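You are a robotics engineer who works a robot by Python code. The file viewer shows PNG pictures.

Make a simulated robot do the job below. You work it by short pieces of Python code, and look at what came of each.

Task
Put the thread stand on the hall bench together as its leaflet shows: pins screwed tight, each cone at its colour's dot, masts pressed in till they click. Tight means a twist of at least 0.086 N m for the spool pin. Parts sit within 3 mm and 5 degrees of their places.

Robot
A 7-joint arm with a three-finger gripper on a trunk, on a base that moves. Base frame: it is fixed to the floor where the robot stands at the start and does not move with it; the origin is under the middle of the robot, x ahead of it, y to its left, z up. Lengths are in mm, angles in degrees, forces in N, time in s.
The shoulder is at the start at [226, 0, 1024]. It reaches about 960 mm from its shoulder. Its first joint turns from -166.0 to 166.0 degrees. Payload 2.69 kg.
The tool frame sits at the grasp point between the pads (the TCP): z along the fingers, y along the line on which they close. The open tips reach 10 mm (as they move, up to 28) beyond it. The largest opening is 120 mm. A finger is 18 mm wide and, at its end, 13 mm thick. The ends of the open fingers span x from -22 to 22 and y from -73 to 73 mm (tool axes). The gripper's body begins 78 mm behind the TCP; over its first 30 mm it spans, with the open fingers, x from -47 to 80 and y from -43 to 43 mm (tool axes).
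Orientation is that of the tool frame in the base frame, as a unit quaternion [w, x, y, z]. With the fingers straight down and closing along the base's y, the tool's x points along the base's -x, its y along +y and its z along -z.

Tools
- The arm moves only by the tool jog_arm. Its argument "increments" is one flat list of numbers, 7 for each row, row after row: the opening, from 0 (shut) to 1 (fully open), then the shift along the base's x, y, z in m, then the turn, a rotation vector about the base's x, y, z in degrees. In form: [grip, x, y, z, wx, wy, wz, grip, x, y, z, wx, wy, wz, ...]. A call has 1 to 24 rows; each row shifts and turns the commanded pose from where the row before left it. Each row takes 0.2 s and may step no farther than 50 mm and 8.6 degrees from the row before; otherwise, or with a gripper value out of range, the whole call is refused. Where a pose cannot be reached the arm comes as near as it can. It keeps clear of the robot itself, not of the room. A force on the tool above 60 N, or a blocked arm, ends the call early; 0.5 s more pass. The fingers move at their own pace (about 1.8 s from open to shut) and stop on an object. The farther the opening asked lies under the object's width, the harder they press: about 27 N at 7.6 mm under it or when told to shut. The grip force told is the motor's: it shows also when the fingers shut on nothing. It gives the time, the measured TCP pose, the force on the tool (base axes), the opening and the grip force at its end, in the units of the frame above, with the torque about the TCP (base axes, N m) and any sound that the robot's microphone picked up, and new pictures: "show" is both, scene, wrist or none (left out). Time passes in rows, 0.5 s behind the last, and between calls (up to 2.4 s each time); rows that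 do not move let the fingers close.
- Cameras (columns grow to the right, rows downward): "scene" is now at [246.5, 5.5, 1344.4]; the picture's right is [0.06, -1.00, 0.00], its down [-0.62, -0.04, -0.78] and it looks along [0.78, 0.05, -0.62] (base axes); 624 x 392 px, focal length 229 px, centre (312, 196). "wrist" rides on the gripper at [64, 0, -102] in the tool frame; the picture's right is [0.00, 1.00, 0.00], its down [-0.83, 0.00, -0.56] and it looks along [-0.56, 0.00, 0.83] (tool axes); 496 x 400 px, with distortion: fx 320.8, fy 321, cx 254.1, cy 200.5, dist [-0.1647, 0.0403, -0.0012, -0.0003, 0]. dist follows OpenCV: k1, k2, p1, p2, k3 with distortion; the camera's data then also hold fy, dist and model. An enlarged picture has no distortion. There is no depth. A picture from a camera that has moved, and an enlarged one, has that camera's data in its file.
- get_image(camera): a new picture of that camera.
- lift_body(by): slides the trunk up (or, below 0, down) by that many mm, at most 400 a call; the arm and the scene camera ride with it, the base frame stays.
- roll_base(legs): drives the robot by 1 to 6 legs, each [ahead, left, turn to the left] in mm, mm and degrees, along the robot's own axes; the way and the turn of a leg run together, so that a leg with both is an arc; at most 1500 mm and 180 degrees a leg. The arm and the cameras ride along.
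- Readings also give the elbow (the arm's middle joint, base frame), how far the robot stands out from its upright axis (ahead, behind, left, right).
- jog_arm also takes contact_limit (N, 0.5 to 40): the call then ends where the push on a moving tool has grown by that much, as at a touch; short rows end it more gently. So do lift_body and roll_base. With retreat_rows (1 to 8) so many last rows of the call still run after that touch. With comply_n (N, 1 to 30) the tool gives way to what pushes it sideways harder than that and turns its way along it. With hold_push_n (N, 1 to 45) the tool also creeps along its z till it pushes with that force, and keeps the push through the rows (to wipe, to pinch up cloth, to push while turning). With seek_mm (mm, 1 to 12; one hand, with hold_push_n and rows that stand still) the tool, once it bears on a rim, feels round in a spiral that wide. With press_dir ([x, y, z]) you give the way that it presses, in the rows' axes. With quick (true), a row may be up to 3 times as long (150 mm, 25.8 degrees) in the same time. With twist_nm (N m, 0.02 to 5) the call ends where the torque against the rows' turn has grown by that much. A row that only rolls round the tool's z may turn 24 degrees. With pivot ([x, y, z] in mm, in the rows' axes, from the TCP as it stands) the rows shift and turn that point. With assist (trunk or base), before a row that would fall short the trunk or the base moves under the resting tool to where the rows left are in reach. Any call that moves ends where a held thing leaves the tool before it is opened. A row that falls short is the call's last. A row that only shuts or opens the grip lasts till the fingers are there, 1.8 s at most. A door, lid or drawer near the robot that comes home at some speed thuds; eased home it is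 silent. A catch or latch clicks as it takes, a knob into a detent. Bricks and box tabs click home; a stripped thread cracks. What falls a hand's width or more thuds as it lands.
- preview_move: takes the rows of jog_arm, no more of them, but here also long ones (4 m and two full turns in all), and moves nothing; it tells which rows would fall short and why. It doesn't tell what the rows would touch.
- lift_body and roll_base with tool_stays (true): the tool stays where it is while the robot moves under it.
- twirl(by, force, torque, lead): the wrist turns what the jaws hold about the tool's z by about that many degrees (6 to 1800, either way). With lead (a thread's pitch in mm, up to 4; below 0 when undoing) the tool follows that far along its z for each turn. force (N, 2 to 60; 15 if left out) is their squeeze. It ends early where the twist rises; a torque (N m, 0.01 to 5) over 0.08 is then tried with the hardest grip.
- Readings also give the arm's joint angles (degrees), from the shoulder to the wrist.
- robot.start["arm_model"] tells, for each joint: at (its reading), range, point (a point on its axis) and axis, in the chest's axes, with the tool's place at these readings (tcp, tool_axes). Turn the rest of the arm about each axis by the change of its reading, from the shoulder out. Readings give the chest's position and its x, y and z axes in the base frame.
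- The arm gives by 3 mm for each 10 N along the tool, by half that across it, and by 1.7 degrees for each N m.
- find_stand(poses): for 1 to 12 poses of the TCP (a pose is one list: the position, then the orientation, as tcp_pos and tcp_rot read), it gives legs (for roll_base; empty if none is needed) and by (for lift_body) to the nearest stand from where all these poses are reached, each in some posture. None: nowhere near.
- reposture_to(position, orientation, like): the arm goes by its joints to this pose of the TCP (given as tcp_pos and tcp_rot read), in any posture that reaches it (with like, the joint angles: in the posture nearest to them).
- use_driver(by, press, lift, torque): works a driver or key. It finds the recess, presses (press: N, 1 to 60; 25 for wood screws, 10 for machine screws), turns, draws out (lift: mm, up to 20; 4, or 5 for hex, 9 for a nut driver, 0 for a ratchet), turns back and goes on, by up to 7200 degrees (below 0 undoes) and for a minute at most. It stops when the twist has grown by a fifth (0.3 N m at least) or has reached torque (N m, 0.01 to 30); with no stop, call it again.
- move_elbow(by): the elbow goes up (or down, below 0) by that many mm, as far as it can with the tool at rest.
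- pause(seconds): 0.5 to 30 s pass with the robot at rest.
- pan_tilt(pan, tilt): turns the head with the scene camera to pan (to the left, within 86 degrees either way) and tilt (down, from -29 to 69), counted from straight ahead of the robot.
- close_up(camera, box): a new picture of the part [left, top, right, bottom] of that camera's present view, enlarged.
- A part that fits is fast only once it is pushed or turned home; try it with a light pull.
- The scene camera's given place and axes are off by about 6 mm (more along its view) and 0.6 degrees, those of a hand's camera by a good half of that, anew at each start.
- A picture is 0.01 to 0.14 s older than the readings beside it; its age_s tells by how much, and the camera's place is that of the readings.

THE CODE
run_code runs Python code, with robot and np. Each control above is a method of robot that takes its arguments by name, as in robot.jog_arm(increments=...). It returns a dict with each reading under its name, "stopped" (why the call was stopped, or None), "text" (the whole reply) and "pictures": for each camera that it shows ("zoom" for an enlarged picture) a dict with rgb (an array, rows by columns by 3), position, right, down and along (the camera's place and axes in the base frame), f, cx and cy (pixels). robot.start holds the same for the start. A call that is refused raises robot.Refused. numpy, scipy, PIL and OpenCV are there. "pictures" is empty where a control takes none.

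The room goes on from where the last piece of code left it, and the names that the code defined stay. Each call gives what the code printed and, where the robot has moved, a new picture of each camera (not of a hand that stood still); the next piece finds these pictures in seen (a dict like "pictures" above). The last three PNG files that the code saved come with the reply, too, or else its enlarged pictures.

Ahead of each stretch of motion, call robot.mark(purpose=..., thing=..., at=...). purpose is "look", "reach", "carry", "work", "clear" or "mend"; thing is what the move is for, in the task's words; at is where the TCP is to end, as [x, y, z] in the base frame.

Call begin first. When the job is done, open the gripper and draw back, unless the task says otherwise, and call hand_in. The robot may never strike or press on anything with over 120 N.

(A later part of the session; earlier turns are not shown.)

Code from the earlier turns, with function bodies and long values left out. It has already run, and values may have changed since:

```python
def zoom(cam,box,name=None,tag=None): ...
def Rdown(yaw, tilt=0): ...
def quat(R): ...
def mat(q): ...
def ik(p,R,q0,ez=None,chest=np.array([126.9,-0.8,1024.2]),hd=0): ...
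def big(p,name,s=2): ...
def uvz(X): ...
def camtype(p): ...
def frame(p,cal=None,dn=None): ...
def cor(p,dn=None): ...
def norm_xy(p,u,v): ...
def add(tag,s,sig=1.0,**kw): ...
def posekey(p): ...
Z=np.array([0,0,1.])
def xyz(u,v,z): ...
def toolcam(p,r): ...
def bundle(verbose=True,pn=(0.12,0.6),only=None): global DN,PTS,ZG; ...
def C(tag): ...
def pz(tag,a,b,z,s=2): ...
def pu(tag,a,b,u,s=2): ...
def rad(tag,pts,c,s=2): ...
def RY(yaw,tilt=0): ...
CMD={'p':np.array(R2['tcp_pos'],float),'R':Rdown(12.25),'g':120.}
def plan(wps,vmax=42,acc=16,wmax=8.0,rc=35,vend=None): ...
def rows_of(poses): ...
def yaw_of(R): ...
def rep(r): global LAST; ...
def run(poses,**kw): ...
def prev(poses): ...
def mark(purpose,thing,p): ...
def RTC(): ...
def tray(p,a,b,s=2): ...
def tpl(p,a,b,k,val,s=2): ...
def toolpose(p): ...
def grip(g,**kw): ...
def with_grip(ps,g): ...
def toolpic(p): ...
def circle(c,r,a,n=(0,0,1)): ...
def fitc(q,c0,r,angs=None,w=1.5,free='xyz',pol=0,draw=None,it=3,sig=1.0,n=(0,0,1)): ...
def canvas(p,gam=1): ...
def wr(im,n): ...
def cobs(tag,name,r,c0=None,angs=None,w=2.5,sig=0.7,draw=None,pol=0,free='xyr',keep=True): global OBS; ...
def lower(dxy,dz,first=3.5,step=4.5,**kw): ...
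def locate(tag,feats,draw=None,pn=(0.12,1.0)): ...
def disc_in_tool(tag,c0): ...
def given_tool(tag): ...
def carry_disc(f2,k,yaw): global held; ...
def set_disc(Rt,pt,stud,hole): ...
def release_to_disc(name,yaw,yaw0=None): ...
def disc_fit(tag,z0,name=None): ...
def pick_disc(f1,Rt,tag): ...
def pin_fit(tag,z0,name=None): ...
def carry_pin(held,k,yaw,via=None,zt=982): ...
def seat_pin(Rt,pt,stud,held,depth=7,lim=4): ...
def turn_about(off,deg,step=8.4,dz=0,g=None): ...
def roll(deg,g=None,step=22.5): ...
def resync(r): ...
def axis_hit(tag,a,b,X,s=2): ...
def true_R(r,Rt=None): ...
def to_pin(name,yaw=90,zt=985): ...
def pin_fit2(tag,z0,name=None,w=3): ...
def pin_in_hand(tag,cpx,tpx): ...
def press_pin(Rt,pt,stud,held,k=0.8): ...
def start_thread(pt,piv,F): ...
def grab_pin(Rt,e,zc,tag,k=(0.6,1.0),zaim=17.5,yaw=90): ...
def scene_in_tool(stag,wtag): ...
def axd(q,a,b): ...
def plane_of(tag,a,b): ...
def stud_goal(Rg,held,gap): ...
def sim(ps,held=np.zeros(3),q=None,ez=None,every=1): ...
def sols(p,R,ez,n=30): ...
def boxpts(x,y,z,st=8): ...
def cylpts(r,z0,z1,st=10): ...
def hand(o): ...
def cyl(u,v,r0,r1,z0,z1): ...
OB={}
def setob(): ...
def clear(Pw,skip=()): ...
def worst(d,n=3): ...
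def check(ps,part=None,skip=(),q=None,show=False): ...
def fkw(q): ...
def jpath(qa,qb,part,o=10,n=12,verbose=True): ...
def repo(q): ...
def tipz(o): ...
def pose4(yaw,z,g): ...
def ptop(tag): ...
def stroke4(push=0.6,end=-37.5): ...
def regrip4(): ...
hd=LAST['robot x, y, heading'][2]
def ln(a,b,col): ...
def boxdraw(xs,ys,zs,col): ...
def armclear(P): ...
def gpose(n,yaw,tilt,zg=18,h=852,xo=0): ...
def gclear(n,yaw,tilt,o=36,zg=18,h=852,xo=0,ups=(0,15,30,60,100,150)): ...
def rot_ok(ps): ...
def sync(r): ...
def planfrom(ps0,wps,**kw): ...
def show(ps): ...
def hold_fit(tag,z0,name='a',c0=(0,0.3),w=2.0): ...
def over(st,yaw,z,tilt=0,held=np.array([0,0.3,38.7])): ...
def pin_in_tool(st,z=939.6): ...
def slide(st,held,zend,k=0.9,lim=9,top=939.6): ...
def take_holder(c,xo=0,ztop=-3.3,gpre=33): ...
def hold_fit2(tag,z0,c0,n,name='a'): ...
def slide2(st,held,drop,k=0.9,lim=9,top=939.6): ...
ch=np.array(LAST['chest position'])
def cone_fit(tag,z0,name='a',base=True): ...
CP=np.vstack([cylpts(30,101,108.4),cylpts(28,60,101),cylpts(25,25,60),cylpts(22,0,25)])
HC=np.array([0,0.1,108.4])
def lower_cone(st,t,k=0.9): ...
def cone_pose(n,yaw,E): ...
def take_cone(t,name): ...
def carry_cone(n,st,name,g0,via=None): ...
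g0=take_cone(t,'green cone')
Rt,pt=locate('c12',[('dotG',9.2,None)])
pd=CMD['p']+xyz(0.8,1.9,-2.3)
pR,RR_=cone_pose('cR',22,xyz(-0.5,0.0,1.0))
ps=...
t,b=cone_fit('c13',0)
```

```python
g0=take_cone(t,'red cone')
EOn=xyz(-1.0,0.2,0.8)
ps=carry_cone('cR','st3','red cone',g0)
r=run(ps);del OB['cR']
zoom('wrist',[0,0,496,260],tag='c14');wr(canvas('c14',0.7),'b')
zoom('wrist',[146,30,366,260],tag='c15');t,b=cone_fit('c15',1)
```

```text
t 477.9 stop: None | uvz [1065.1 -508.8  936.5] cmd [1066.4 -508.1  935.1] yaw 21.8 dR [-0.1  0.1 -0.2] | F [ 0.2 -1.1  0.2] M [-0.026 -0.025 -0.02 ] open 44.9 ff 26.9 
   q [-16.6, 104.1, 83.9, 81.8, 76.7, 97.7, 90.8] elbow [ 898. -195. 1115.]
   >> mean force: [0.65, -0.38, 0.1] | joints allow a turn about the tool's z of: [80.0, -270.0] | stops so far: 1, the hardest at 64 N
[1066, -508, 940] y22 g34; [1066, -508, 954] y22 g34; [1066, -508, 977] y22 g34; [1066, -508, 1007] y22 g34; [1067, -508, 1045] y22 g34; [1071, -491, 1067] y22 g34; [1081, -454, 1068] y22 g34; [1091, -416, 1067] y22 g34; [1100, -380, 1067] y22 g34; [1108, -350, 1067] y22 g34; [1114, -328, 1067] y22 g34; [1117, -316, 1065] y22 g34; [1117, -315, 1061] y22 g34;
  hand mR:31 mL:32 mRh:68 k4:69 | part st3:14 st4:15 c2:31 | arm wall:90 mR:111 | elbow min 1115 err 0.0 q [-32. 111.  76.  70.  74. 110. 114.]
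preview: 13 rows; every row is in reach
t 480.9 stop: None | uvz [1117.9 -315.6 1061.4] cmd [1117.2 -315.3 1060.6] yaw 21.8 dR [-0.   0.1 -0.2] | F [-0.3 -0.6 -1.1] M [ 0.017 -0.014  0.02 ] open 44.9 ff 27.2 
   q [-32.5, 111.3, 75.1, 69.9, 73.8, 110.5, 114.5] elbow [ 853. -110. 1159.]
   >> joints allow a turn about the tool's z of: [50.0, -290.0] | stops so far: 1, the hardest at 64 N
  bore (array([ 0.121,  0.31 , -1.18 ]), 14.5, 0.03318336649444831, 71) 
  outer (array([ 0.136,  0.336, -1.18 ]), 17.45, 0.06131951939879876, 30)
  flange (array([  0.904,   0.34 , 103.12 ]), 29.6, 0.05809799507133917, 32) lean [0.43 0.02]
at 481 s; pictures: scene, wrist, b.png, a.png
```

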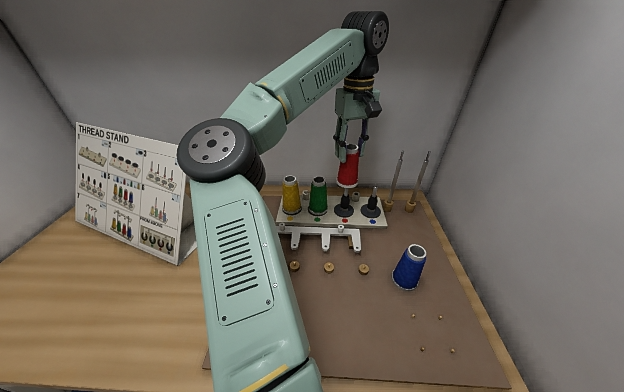

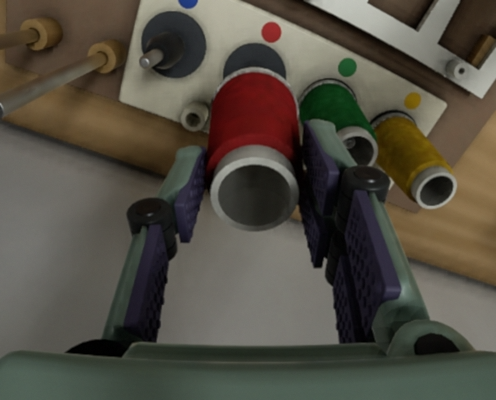

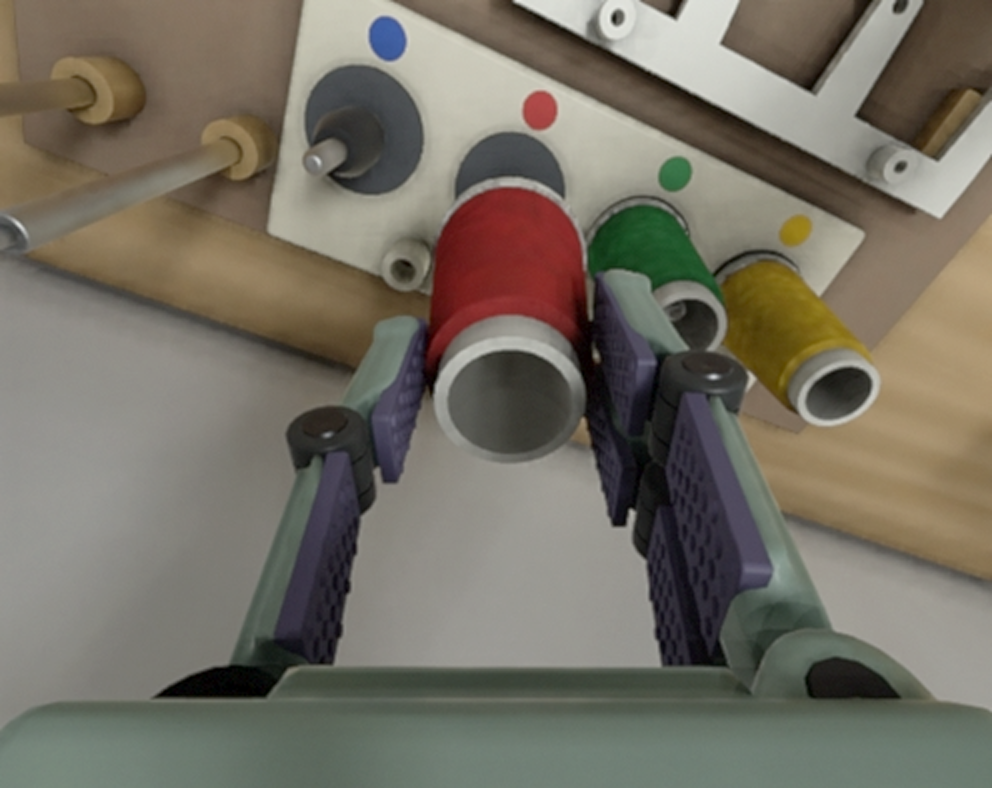

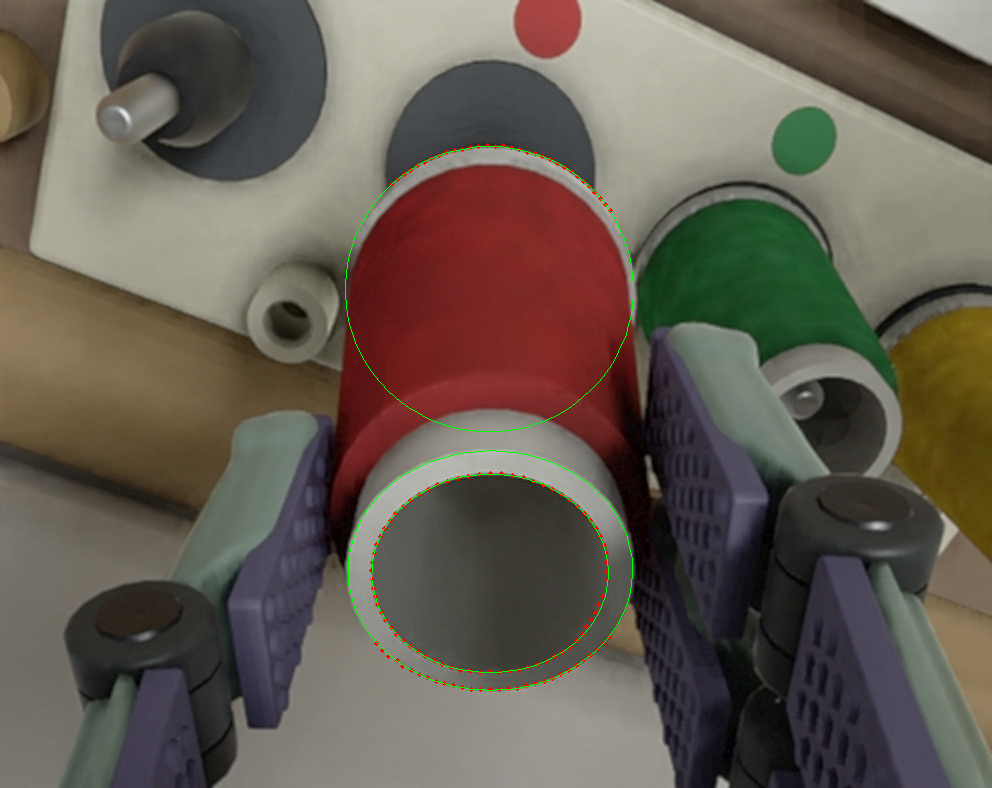

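```python
Rt,pt=locate('c14',[('dotG',9.2,None),('dotY',9.2,None),('dotR',9.2,None),('dotB',9.2,None),('sockR',7.1,None),('bossL',2.8,None)])
r=lower_cone('st3',t+[0,0,-0.8],k=0.6)
zoom('wrist',[100,0,420,258],tag='c16');t,b=cone_fit('c16',0,base=False)
Rt,pt=locate('c16',[('dotR',9.2,None)]);print('cone top',uvz(pt+Rt@t))
```

```text
locate dn [ 0.06 -0.24 -0.05  1.44 -0.92  0.13] res [ 0.15 -0.23  0.21  0.07  0.13 -0.13  0.04 -0.05 -0.13  0.27 -0.37  0.05] r [(8.86, 0.18), (8.4, 0.2), (8.77, 0.11), (8.8, 0.12), (6.5, 0.18), (2.12, 0.11)]
  tool [1116.47 -314.15 1062.04] -cmd [-0.76  1.17  1.44] yaw 22.05 [-0.06 -0.12  0.05]
corr [-0.16 -0.59 -0.  ] way 105.8
t 485.7 stop: None | uvz [1117.2 -317.6  957.7] cmd [1117.1 -315.9  954.5] yaw 21.8 dR [-0.1  0.1 -0.2] | F [ 0.2 -0.3  0.2] M [-0.004 -0.02   0.   ] open 44.9 ff 26.7 
   q [-36.3, 103.1, 79.6, 81.1, 78.3, 102.0, 110.5] elbow [ 858.  -81. 1113.]
   >> joints allow a turn about the tool's z of: [60.0, -290.0] | stops so far: 1, the hardest at 64 N
  bore (array([-0.131,  0.303, -0.767]), 14.5, 0.0524980077565953, 71) 
  outer (array([-0.34 ,  0.2  , -0.767]), 17.45, 0.05442860008674266, 30)
  locate dn [ 0.    0.03  0.02  0.66 -0.01 -0.07] res [ 0.01 -0.  ] r [(9.21, 0.04)]
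  tool [1117.39 -315.67  957.28] -cmd [0.32 0.24 2.8 ] yaw 22.05 [-0.08  0.    0.05]
cone top [1117.395 -315.335  958.044]
at 486 s; pictures: scene, wrist, a.png
```

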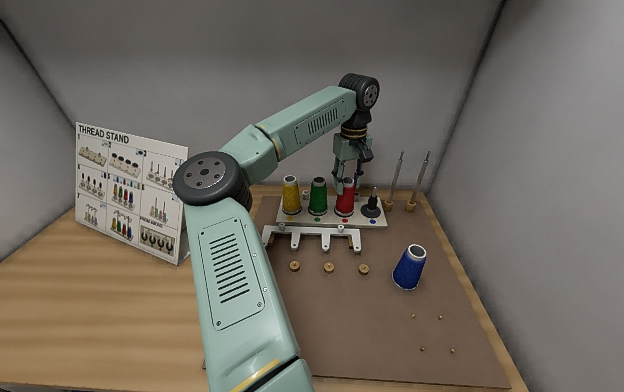

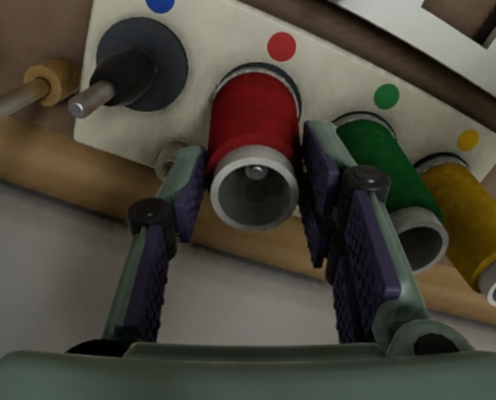

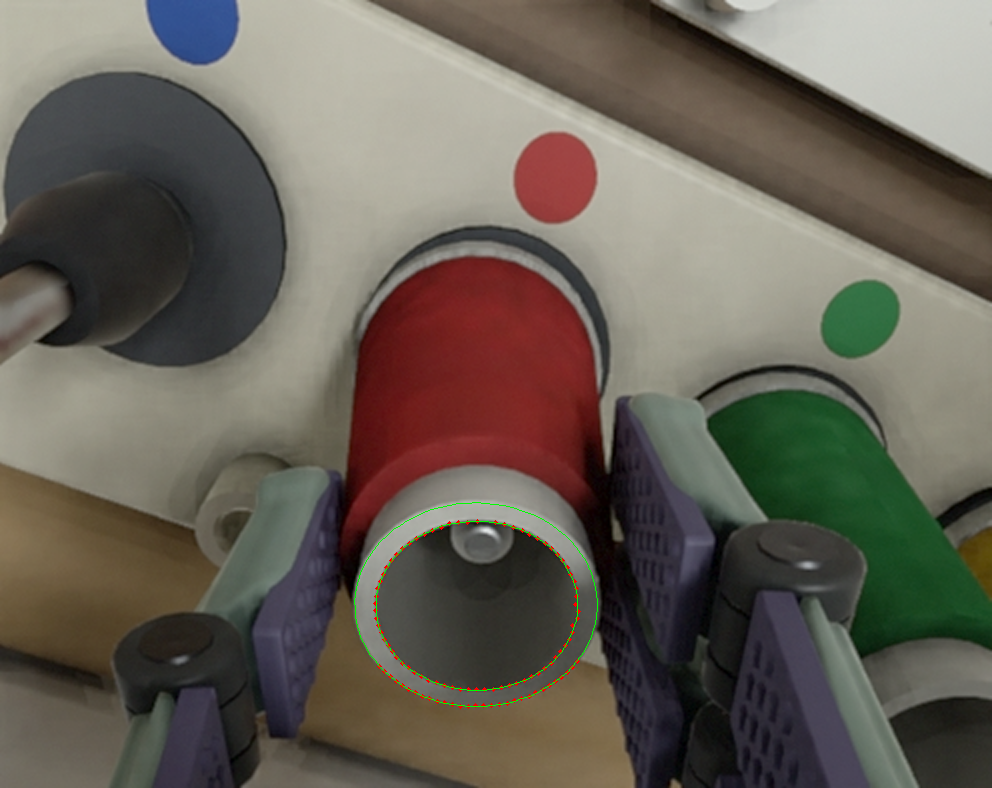

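```python
OB['c3']=cyl(1116.2,-315,30,20.5,849,958.5)
pd=CMD['p']+xyz(-1.0,0.6,0)
pBl,RBl=cone_pose('cB',22,xyz(-0.3,0.3,2.0))
ps=[(pd,CMD['R'],34),(pd,CMD['R'],54)]
ps=planfrom(ps,[(pd*[1,1,0]+Z*1006,None,None),(pBl+Z*56,RBl,57),(pBl,RBl,57)],vmax=44,acc=12,rc=[18,20]);show(ps)
check(ps,skip=('cB','c3'))
assert min(g for _,_,g in ps[1:])>=54
mark('clear','red cone',CMD['p']+Z*45);mark('reach','blue cone',pBl)
r=run(ps)
zoom('wrist',[146,30,366,260],tag='c17');t,b=cone_fit('c17',0)
```

```text
[1116, -315, 954] y22 g34; [1116, -315, 954] y22 g54; [1116, -315, 961] y22 g54; [1116, -315, 980] y22 g54; [1110, -319, 1003] y22 g54; [1078, -338, 1003] y22 g55; [1041, -361, 1001] y22 g55; [1004, -383, 998] y22 g56; [967, -405, 996] y22 g56; [930, -427, 993] y22 g57; [900, -446, 986] y22 g57; [896, -448, 960] y22 g57; [896, -448, 942] y22 g57; [896, -448, 935] y22 g57;
  hand c2:8 st3:11 k3:21 st2:32 | part  | arm back:124 wall:150 | elbow min 1110 err 0.0 q [-35. 107.  76. 120.  68.  93.  70.]
t 489.0 stop: None | uvz [ 895.2 -448.5  936.8] cmd [ 896.  -447.9  935. ] yaw 21.8 dR [ 0.1 -0.2 -0.2] | F [-0.3 -0.1 -1.1] M [-0.009 -0.039  0.   ] open 56.9 ff 0.1 
   q [-35.2, 107.6, 75.7, 120.3, 67.9, 92.9, 69.9] elbow [ 850.  -92. 1137.]
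   >> joints allow a turn about the tool's z of: [100.0, -250.0] | stops so far: 1, the hardest at 64 N
  bore (array([ 0.634,  0.269, -1.112]), 14.5, 0.052321152606274346, 72) 
  outer (array([ 0.617,  0.39 , -1.112]), 17.45, 0.059973958655252346, 30)
  flange (array([ -1.434,   0.508, 103.188]), 29.6, 0.12277550539285542, 37) lean [-1.14  0.13]
at 489 s; pictures: scene, wrist, a.png
```

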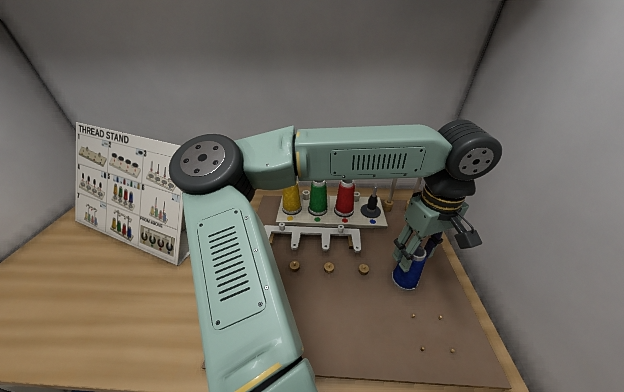

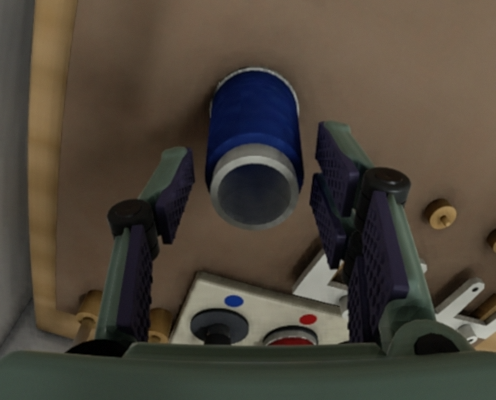

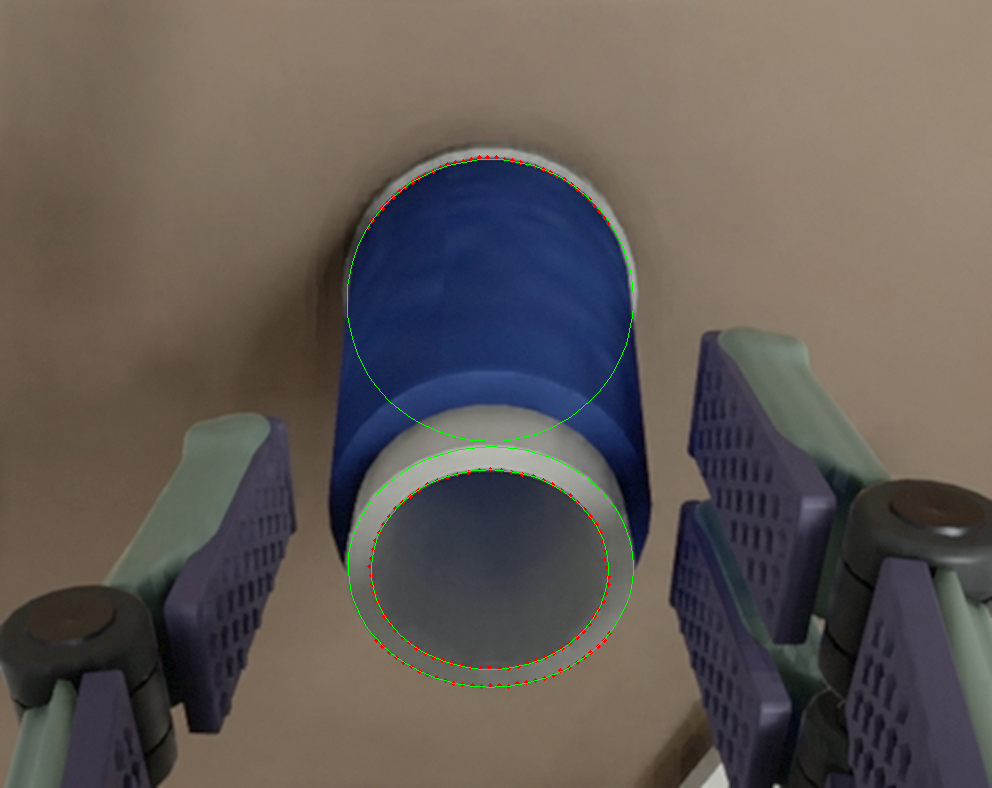

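```python
g0=take_cone(t,'blue cone')
EOn=xyz(-0.5,0.4,1.5)
ps=carry_cone('cB','st4','blue cone',g0)
r=run(ps);del OB['cB']
zoom('wrist',[0,0,496,260],tag='c18');wr(canvas('c18',0.7),'b')
zoom('wrist',[146,30,366,260],tag='c19');t,b=cone_fit('c19',0)
```

```text
t 490.4 stop: None | uvz [ 896.2 -448.8  936.8] cmd [ 895.3 -448.   935. ] yaw 21.8 dR [ 0.1 -0.2 -0.2] | F [ 0.9 -1.1  0.9] M [ 0.003 -0.031  0.01 ] open 44.4 ff 26.7 
   q [-35.2, 107.6, 75.6, 120.4, 67.8, 92.9, 69.7] elbow [ 850.  -92. 1137.]
   >> mean force: [0.08, -0.68, 0.51] | joints allow a turn about the tool's z of: [100.0, -250.0] | stops so far: 1, the hardest at 64 N
[895, -448, 940] y22 g34; [895, -448, 953] y22 g34; [895, -448, 975] y22 g34; [895, -448, 1005] y22 g34; [895, -448, 1041] y22 g34; [909, -445, 1065] y22 g34; [944, -437, 1068] y22 g34; [981, -428, 1067] y22 g34; [1018, -420, 1067] y22 g34; [1054, -412, 1066] y22 g34; [1083, -405, 1066] y22 g34; [1104, -400, 1066] y22 g34; [1116, -398, 1065] y22 g34; [1116, -398, 1060] y22 g34;
  hand mL:26 c3:76 peg3:79 mR:87 | part st4:14 c3:31 mL:33 | arm back:125 wall:150 | elbow min 1140 err 0.0 q [-22. 112.  78.  66.  74. 109. 109.]
preview: 14 rows; every row is in reach
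t 493.6 stop: None | uvz [1115.1 -399.7 1063.9] cmd [1116.4 -397.5 1059.9] yaw 21.8 dR [ 0.1 -0.2 -0.2] | F [-0.2  0.8 -0.7] M [-0.019 -0.037 -0.01 ] open 44.4 ff 27.4 
   q [-22.4, 112.5, 77.4, 66.1, 73.6, 109.6, 108.7] elbow [ 869. -165. 1166.]
   >> joints allow a turn about the tool's z of: [60.0, -280.0] | stops so far: 1, the hardest at 64 N
  bore (array([-0.516,  0.535, -0.841]), 14.5, 0.04217678972200911, 72) 
  outer (array([-0.51 ,  0.54 , -0.841]), 17.45, 0.04080885082049868, 30)
  flange (array([ -0.515,   2.568, 103.459]), 29.6, 0.31497361269425284, 19) lean [0.   1.12]
at 494 s; pictures: scene, wrist, b.png, a.png
```

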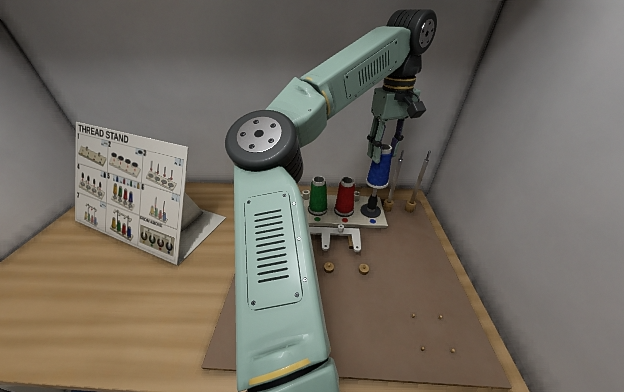

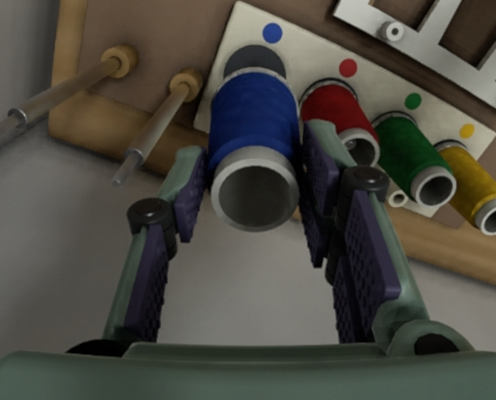

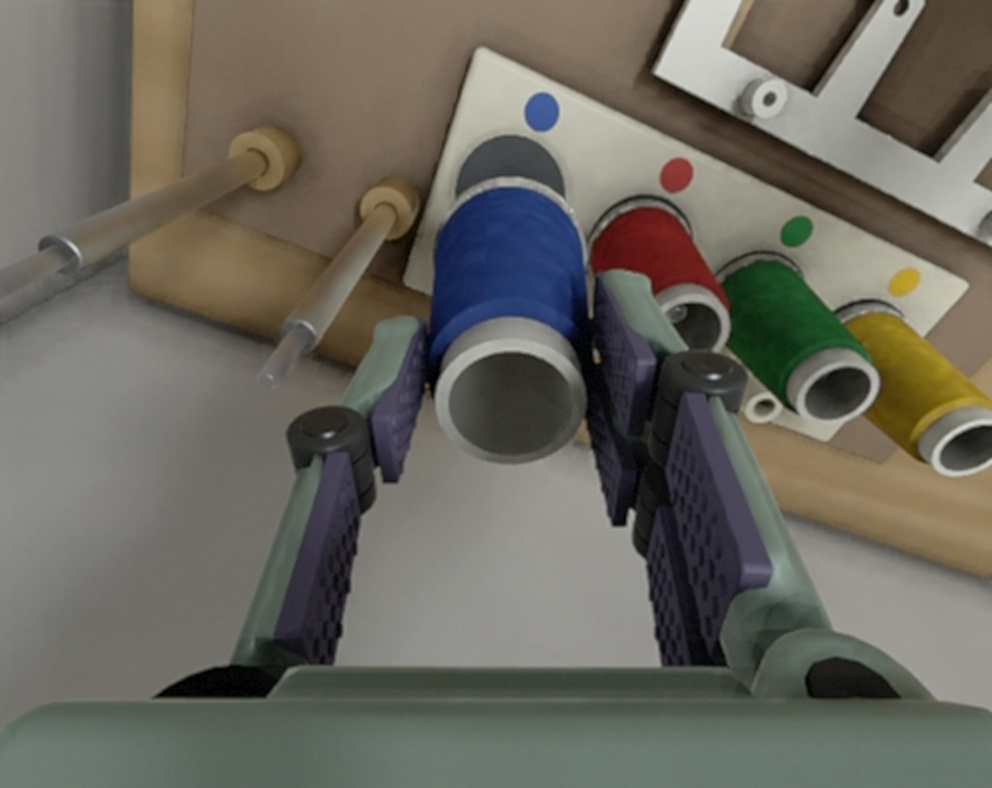

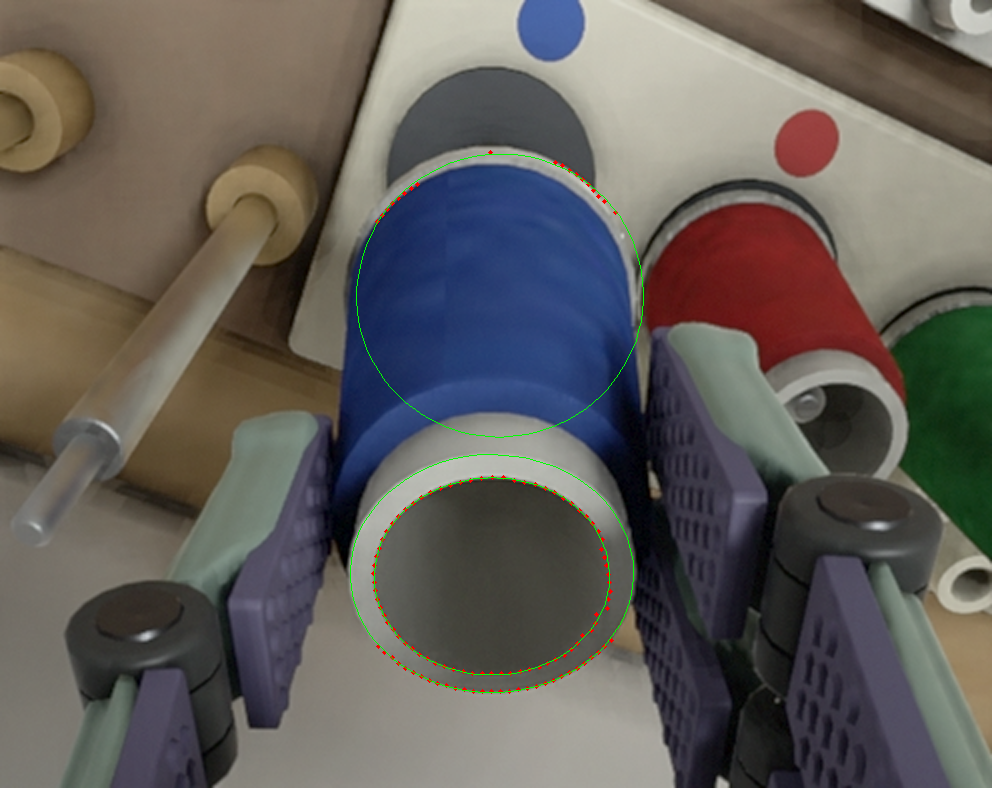

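```python
Rt,pt=locate('c18',[('dotG',9.2,None),('dotY',9.2,None),('dotR',9.2,None),('dotB',9.2,None),('bossR',2.8,None),('mRh',14,np.r_[60:290:4])])
print(np.round(uvz(pt+Rt@t),1))
r=lower_cone('st4',t+[0,0,-0.3],k=0.7)
zoom('wrist',[100,0,420,258],tag='c20');t,b=cone_fit('c20',0,base=False)
Rt,pt=locate('c20',[('dotB',9.2,None)]);print('cone top',uvz(pt+Rt@t))
```

```text
locate dn [ 0.03  0.09 -0.01  0.39 -0.15 -1.27] res [ 0.04 -0.13  0.12  0.02  0.22 -0.02  0.34 -0.13 -0.51  0.23 -0.2   0.02] r [(8.7, 0.18), (8.42, 0.09), (8.79, 0.14), (8.85, 0.09), (2.51, 0.19), (14.18, 0.17)]
  tool [1115.19 -398.47 1063.53] -cmd [-1.2  -0.94  3.63] yaw 22.04 [ 0.16 -0.3   0.04]
[1115.5 -397.8 1064.4]
corr [-0.09  0.43 -0.  ] way 106.5
t 498.3 stop: None | uvz [1116.1 -397.4  958. ] cmd [1116.3 -397.1  953.1] yaw 21.8 dR [ 0.1 -0.3 -0.2] | F [0.2 1.2 5.6] M [ 0.132  0.083 -0.02 ] open 44.4 ff 26.2 
   q [-26.8, 104.3, 81.5, 77.9, 77.9, 100.9, 104.4] elbow [ 879. -133. 1113.]
   >> joints allow a turn about the tool's z of: [60.0, -280.0] | stops so far: 1, the hardest at 64 N
  bore (array([-0.767,  0.49 , -0.506]), 14.5, 0.06707705367881012, 72) 
  outer (array([-0.861,  0.487, -0.506]), 17.45, 0.07573663453714019, 30)
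  locate dn [ 0.06  0.08  0.04  1.64 -0.88 -0.58] res [ 0.02 -0.01] r [(9.27, 0.05)]
  tool [1115.5  -396.74  958.64] -cmd [-0.79  0.36  5.51] yaw 22.03 [ 0.14 -0.31  0.03]
cone top [1116.029 -396.     959.146]
at 498 s; pictures: scene, wrist, a.png
```

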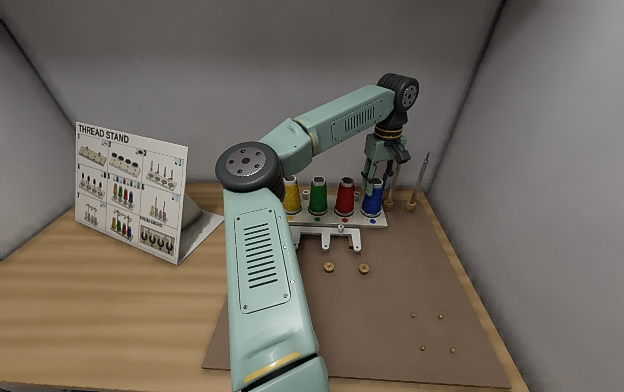

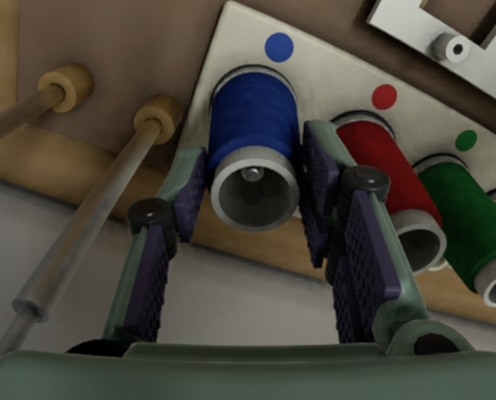

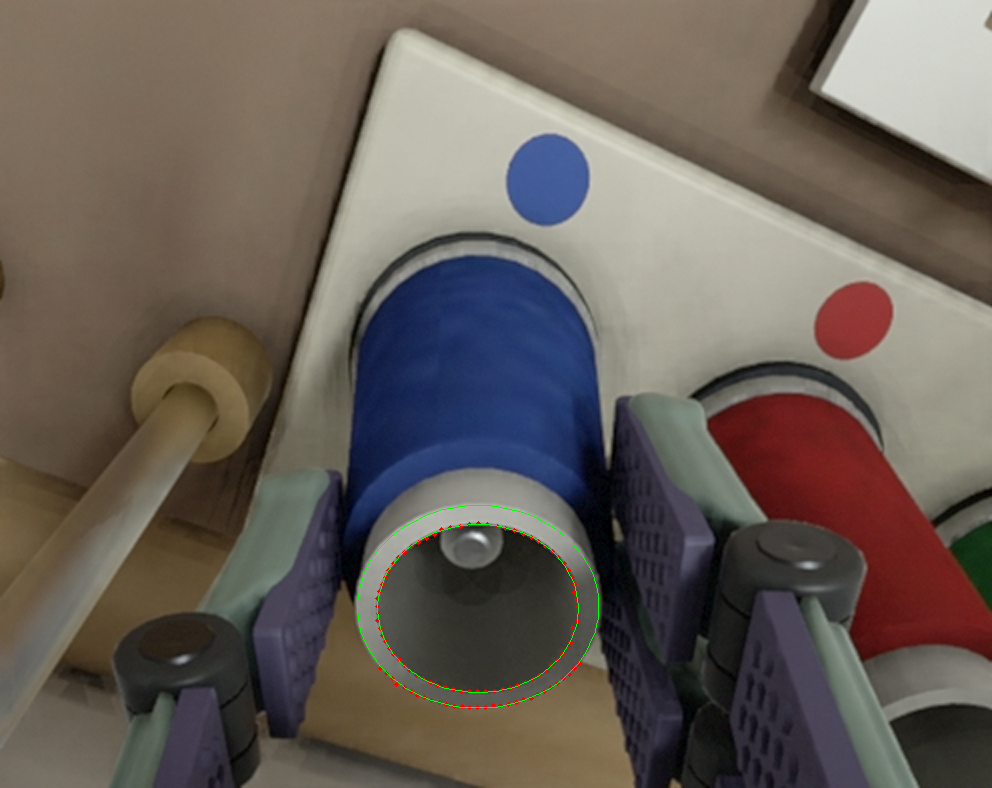

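```python
OB['c4']=cyl(1115.9,-397,30,20.5,849,958.5)
for k in ('k1','k2','k3','k4','st1','st2','st3','st4'): OB.pop(k,None)
EOn=xyz(-0.5,0.0,0.3)
CMD['p']=pt-Z*1.6-EOn
mL=(PTS['mLs']+PTS['mLt'])/2*[1,1,0]
pM=mL+Z*965-RY(0)@np.array([0,1.2,0])-EOn
p0=CMD['p'].copy()
ps=planfrom(grip(54),[(p0*[1,1,0]+Z*999,None,54),(xyz(1098,-412,1000),RY(14),44),(xyz(1098,-459,997),RY(2),36),(pM+Z*24,RY(0),34),(pM,RY(0),30)],vmax=28,acc=12,rc=[12,14,18,14]);show(ps)
check(ps,skip=('c4',));print(rot_ok(ps))
d={}
for p_,R_,g_ in ps: print(uvz(p_).round(0),worst(clear(p_+hand(g_)@R_.T),3))
for n,z in (('sockL',1012),('sockL',975),('sockR',1012),('sockR',975)):
    q,e,P=ik(PTS[n]*[1,1,0]+Z*z,RY(0),np.array(LAST['joint angles']),chest=ch,hd=hd);print(n,z,q.round(0),round(e,1),uvz(P[3]).round(0),worst(armclear(P),2),worst(clear(PTS[n]*[1,1,0]+Z*z+hand(30)@RY(0).T),3))
```

```text
[1116, -397, 957] y22 g54; [1116, -397, 963] y22 g54; [1116, -397, 978] y22 g54; [1113, -399, 998] y21 g53; [1100, -414, 1000] y14 g44; [1098, -438, 998] y7 g40; [1105, -457, 996] y2 g36; [1128, -459, 992] y1 g35; [1148, -459, 985] y0 g34; [1149, -459, 970] y0 g31; [1149, -459, 965] y0 g30;
  hand mL:5 c3:9 mR:21 sockR:69 | part  | arm back:92 mL:111 | elbow min 1115 err 0.0 q [-13. 104.  83.  61.  81. 103. 130.]
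[(0, 0.0), (6, 0.0), (16, 0.0), (20, 1.0), (20, 7.3), (24, 6.5), (20, 5.4), (23, 1.0), (21, 0.8), (14, 0.0), (6, 0.0)]
[1116. -397.  957.] c4:4 c3:9 mL:13
[1116. -397.  963.] c4:4 c3:13 mL:13
[1116. -397.  978.] c4:6 mL:13 c3:15
[1113. -399.  998.] mL:12 c4:12 c3:22
[1100. -414. 1000.] c4:13 mL:21 c3:41
[1098. -438.  998.] c4:11 mL:31 mR:54
[1105. -457.  996.] c4:11 mL:24 mR:38
[1128. -459.  992.] mL:11 c4:12 mR:24
[1148. -459.  985.] mL:10 c4:12 mR:23
[1149. -459.  970.] mL:9 c4:13 mR:23
[1149. -459.  965.] mL:5 c4:13 mR:21
sockL 1012 [-37. 107.  80.  58.  80. 108. 155.] 0.0 [ 848.  -80. 1133.] back:68 bench:160 c1:30 c2:38 back:65
sockL 975 [-39. 104.  81.  63.  81. 104. 153.] 0.0 [ 847.  -68. 1115.] back:68 bench:158 c1:15 c2:28 back:65
sockR 1012 [-21. 108.  81.  56.  80. 107. 141.] 0.0 [ 884. -168. 1136.] back:68 bench:159 c3:30 c4:38 mL:59
sockR 975 [-23. 105.  82.  61.  80. 104. 139.] 0.0 [ 886. -155. 1118.] back:68 mL:153 c3:15 c4:28 mL:55
at 498 s; pictures: none, as the robot has not moved
```

```python
mark('clear','blue cone',p0+Z*42);mark('reach','mast',pM)
r=run(ps)
zoom('wrist',[0,0,496,400],tag='m1');wr(canvas('m1',0.7),'a')
zoom('wrist',[176,30,336,200],tag='m2');wr(canvas('m2',0.7),'b')
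zoom('wrist',[196,255,316,355],tag='m3');wr(canvas('m3',0.7),'c')
```

```text
t 501.5 stop: None | uvz [1149.3 -459.3  963.8] cmd [1149.4 -459.   964.7] yaw -0.2 dR [ 0.  -0.1 -0.2] | F [ 1.1 -1.2 -0.2] M [ 0.013 -0.034 -0.03 ] open 30.3 ff 0.1 
   q [-13.7, 104.2, 83.0, 61.8, 80.6, 102.7, 129.7] elbow [ 903. -211. 1114.]
   >> joints allow a turn about the tool's z of: [40.0, -310.0] | stops so far: 1, the hardest at 64 N
at 502 s; pictures: scene, wrist, a.png, b.png, c.png
```

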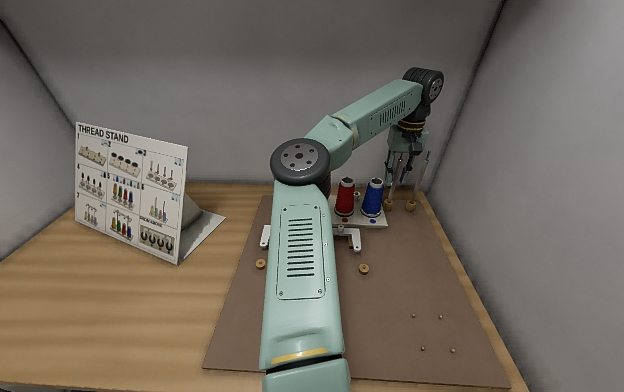

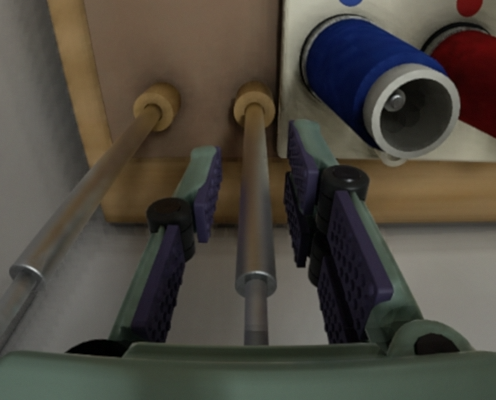

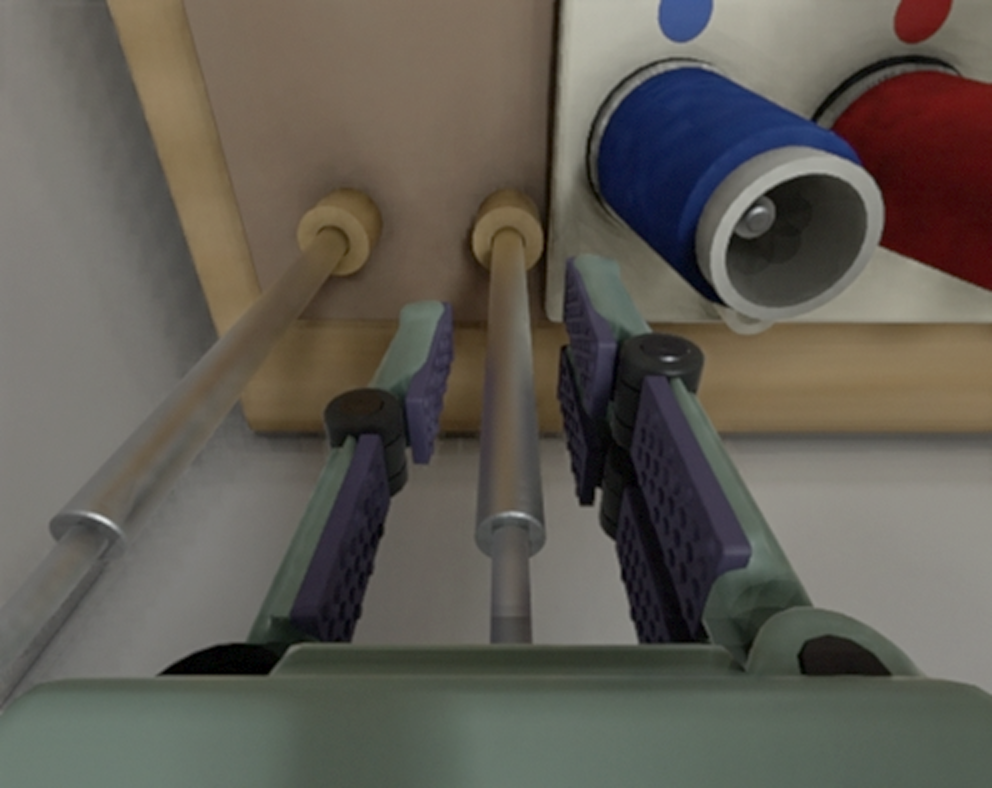

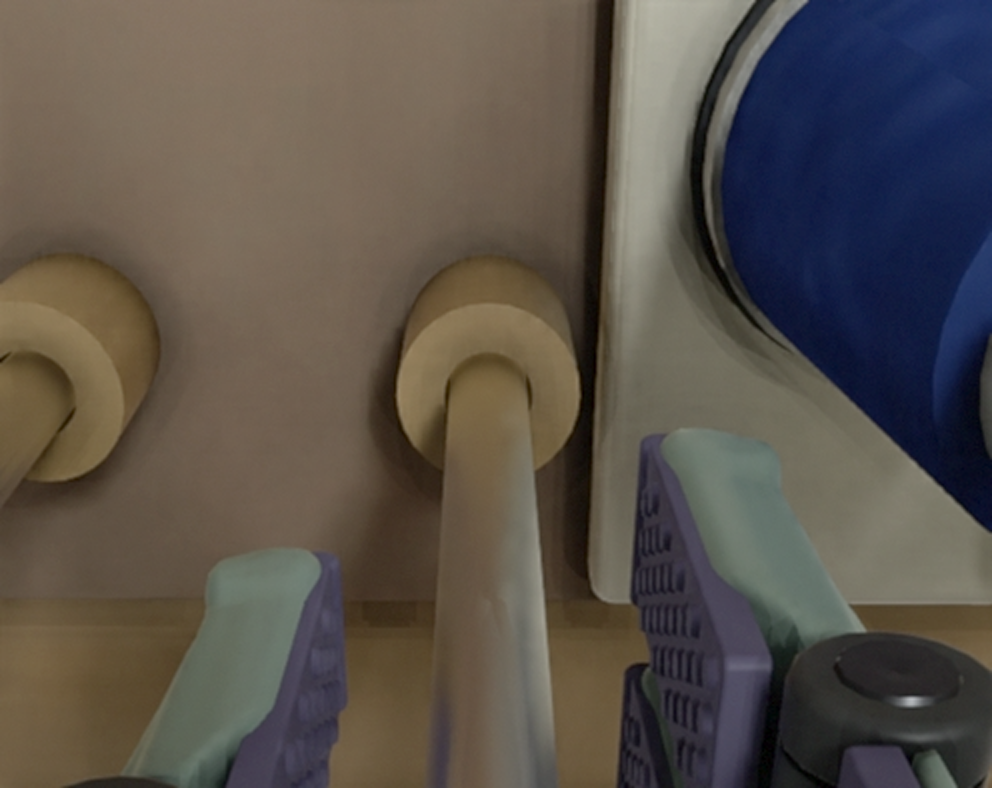

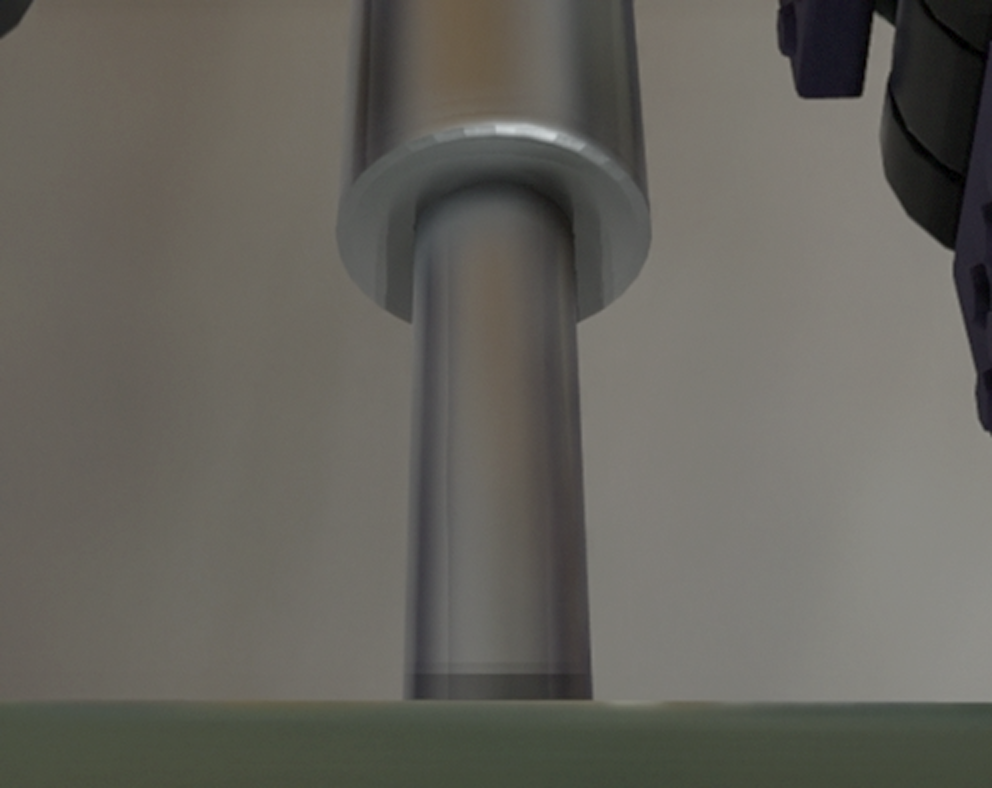

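```python
Rt,pt=locate('m1',[('mLh',14,np.r_[60:300:4]),('mRh',14,np.r_[60:300:4]),('mLs',6,np.r_[60:320:4]),('mRs',6,np.r_[40:280:4])])
def mast_top(tag,z0,name='c'):
    im=canvas(tag,0.7);q=toolpic(tag)
    f=fitc(q,[0,1,z0],6.0,np.r_[55:135:3,225:305:3],w=2.0,free='xy',it=4)
    f=fitc(q,f[0],6.0,np.r_[55:135:3,225:305:3],w=0.6,free='xyz',it=4,draw=im);print('  shoulder',f);wr(im,name);return f[0]
sh=mast_top('m3',pt[2]-1011.1)
print('shoulder by landmarks',Rt.T@(PTS['mLs']-pt),'stand',Rt.T@(PTS['mLh']-pt))
im=canvas('m2',0.7);print(fitc(toolpic('m2'),Rt.T@(PTS['mLh']-pt),14,np.r_[-120:120:4],w=1.5,free='xyr',draw=im));wr(im,'b')
```

```text
locate dn [-0.    0.    0.03  0.81 -0.32 -0.21] res [-0.04 -0.17 -0.04  0.18  0.08  0.28  0.   -0.3 ] r [(14.35, 0.13), (14.09, 0.13), (5.95, 0.07), (5.76, 0.12)]
  tool [1149.21 -458.55  963.86] -cmd [-0.18  0.44 -0.84] yaw 0.06 [ 0.02 -0.15  0.06]
  shoulder (array([  0.482,   0.597, -47.341]), 6.0, 0.036323554617593956, 53)
shoulder by landmarks [  0.234   0.702 -47.24 ] stand [  0.806   0.588 104.187]
(array([  0.615,   0.451, 104.187]), np.float64(14.091447868303948), 0.05174148502448617, 57)
at 502 s; pictures: c.png, b.png
```

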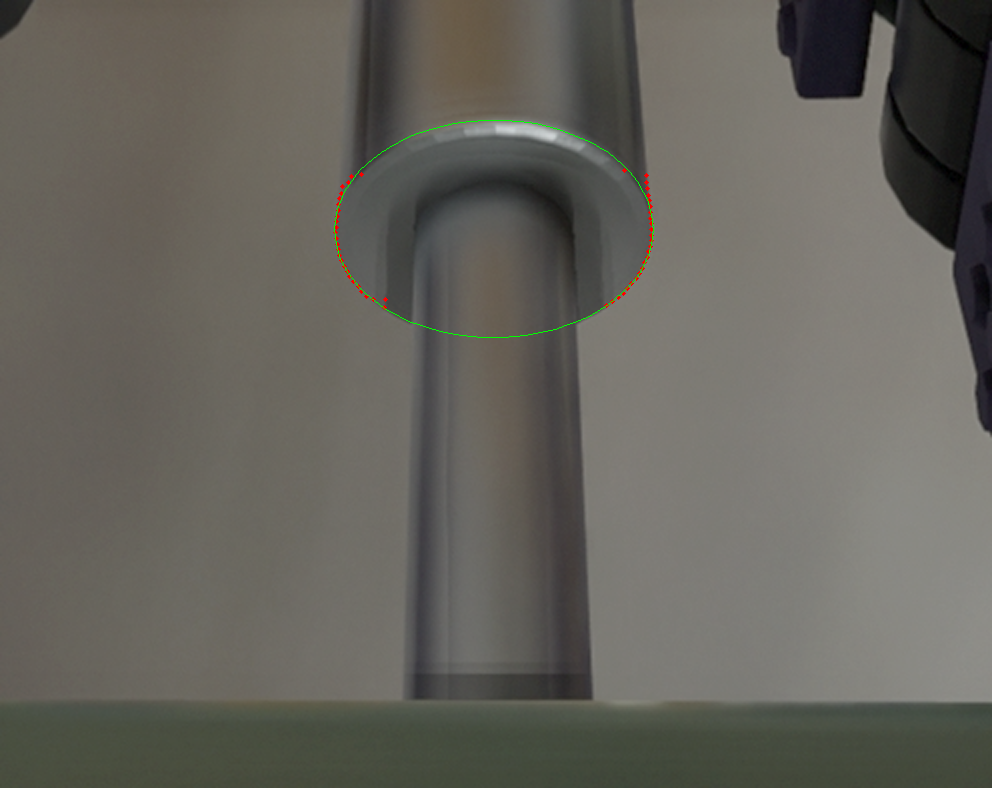

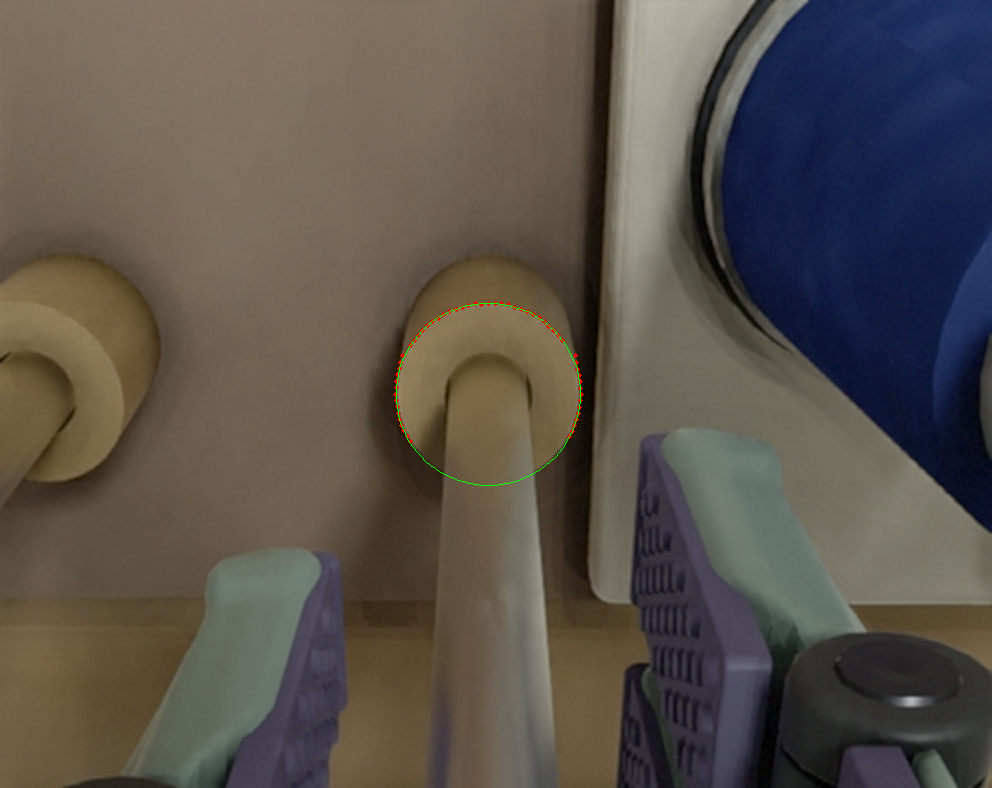

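```python
g0=CMD['p']+CMD['R']@np.array([0.4,-0.1,0])
r=run([(g0,CMD['R'],18),(g0,CMD['R'],0),(g0,CMD['R'],0)])
assert 8<r['opening']<13
MP=cylpts(6,-47,135)+[0,0.8,0]
EOn=xyz(-0.3,0.3,-0.3)
HM=np.array([0,0.8,134.9])
pS,RS=over('sockL',0,875.5,held=HM)
ps=[(g0+Z*z,CMD['R'],0) for z in (3,9,18,29)]
c0=dict(CMD);CMD['p']=ps[-1][0]
ps+=plan([(g0+Z*60,None,None),(xyz(1180,-425,1024),None,None),(xyz(1178,-260,1022),None,None),(pS+Z*8,RS,None),(pS,RS,None)],vmax=32,acc=14,rc=[14,25,30,8]);CMD.update(c0);show(ps)
check(ps,MP,skip=('mL','mLh','mat','bench'));prev(ps)
```

```text
t 502.9 stop: None | uvz [1149.3 -459.2  963.7] cmd [1149.  -459.1  964.7] yaw -0.2 dR [ 0.  -0.1 -0.2] | F [0.6 0.8 0.1] M [ 0.037 -0.019 -0.04 ] open 10.1 ff 26.6 
   q [-13.7, 104.2, 83.0, 61.9, 80.7, 102.6, 129.6] elbow [ 903. -211. 1114.]
   >> mean force: [-0.3, -0.11, 0.09] | joints allow a turn about the tool's z of: [40.0, -310.0] | stops so far: 1, the hardest at 64 N
[1149, -459, 968] y0 g0; [1149, -459, 974] y0 g0; [1149, -459, 983] y0 g0; [1149, -459, 994] y0 g0; [1149, -459, 1001] y0 g0; [1150, -458, 1018] y0 g0; [1165, -441, 1024] y0 g0; [1178, -417, 1024] y0 g0; [1180, -388, 1024] y0 g0; [1179, -358, 1023] y0 g0; [1179, -329, 1023] y0 g0; [1178, -299, 1022] y0 g0; [1178, -270, 1022] y0 g0; [1177, -240, 1021] y0 g0; [1175, -212, 1020] y0 g0; [1173, -194, 1017] y0 g0; [1173, -193, 1011] y0 g0;
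  hand mR:21 c4:22 c1:33 c2:39 | part sockL:6 plate:15 sockR:19 | arm back:61 mL:112 | elbow min 1115 err 0.0 q [-37. 107.  80.  58.  81. 107. 155.]
preview: 17 rows; every row is in reach
at 503 s; pictures: scene, wrist
```

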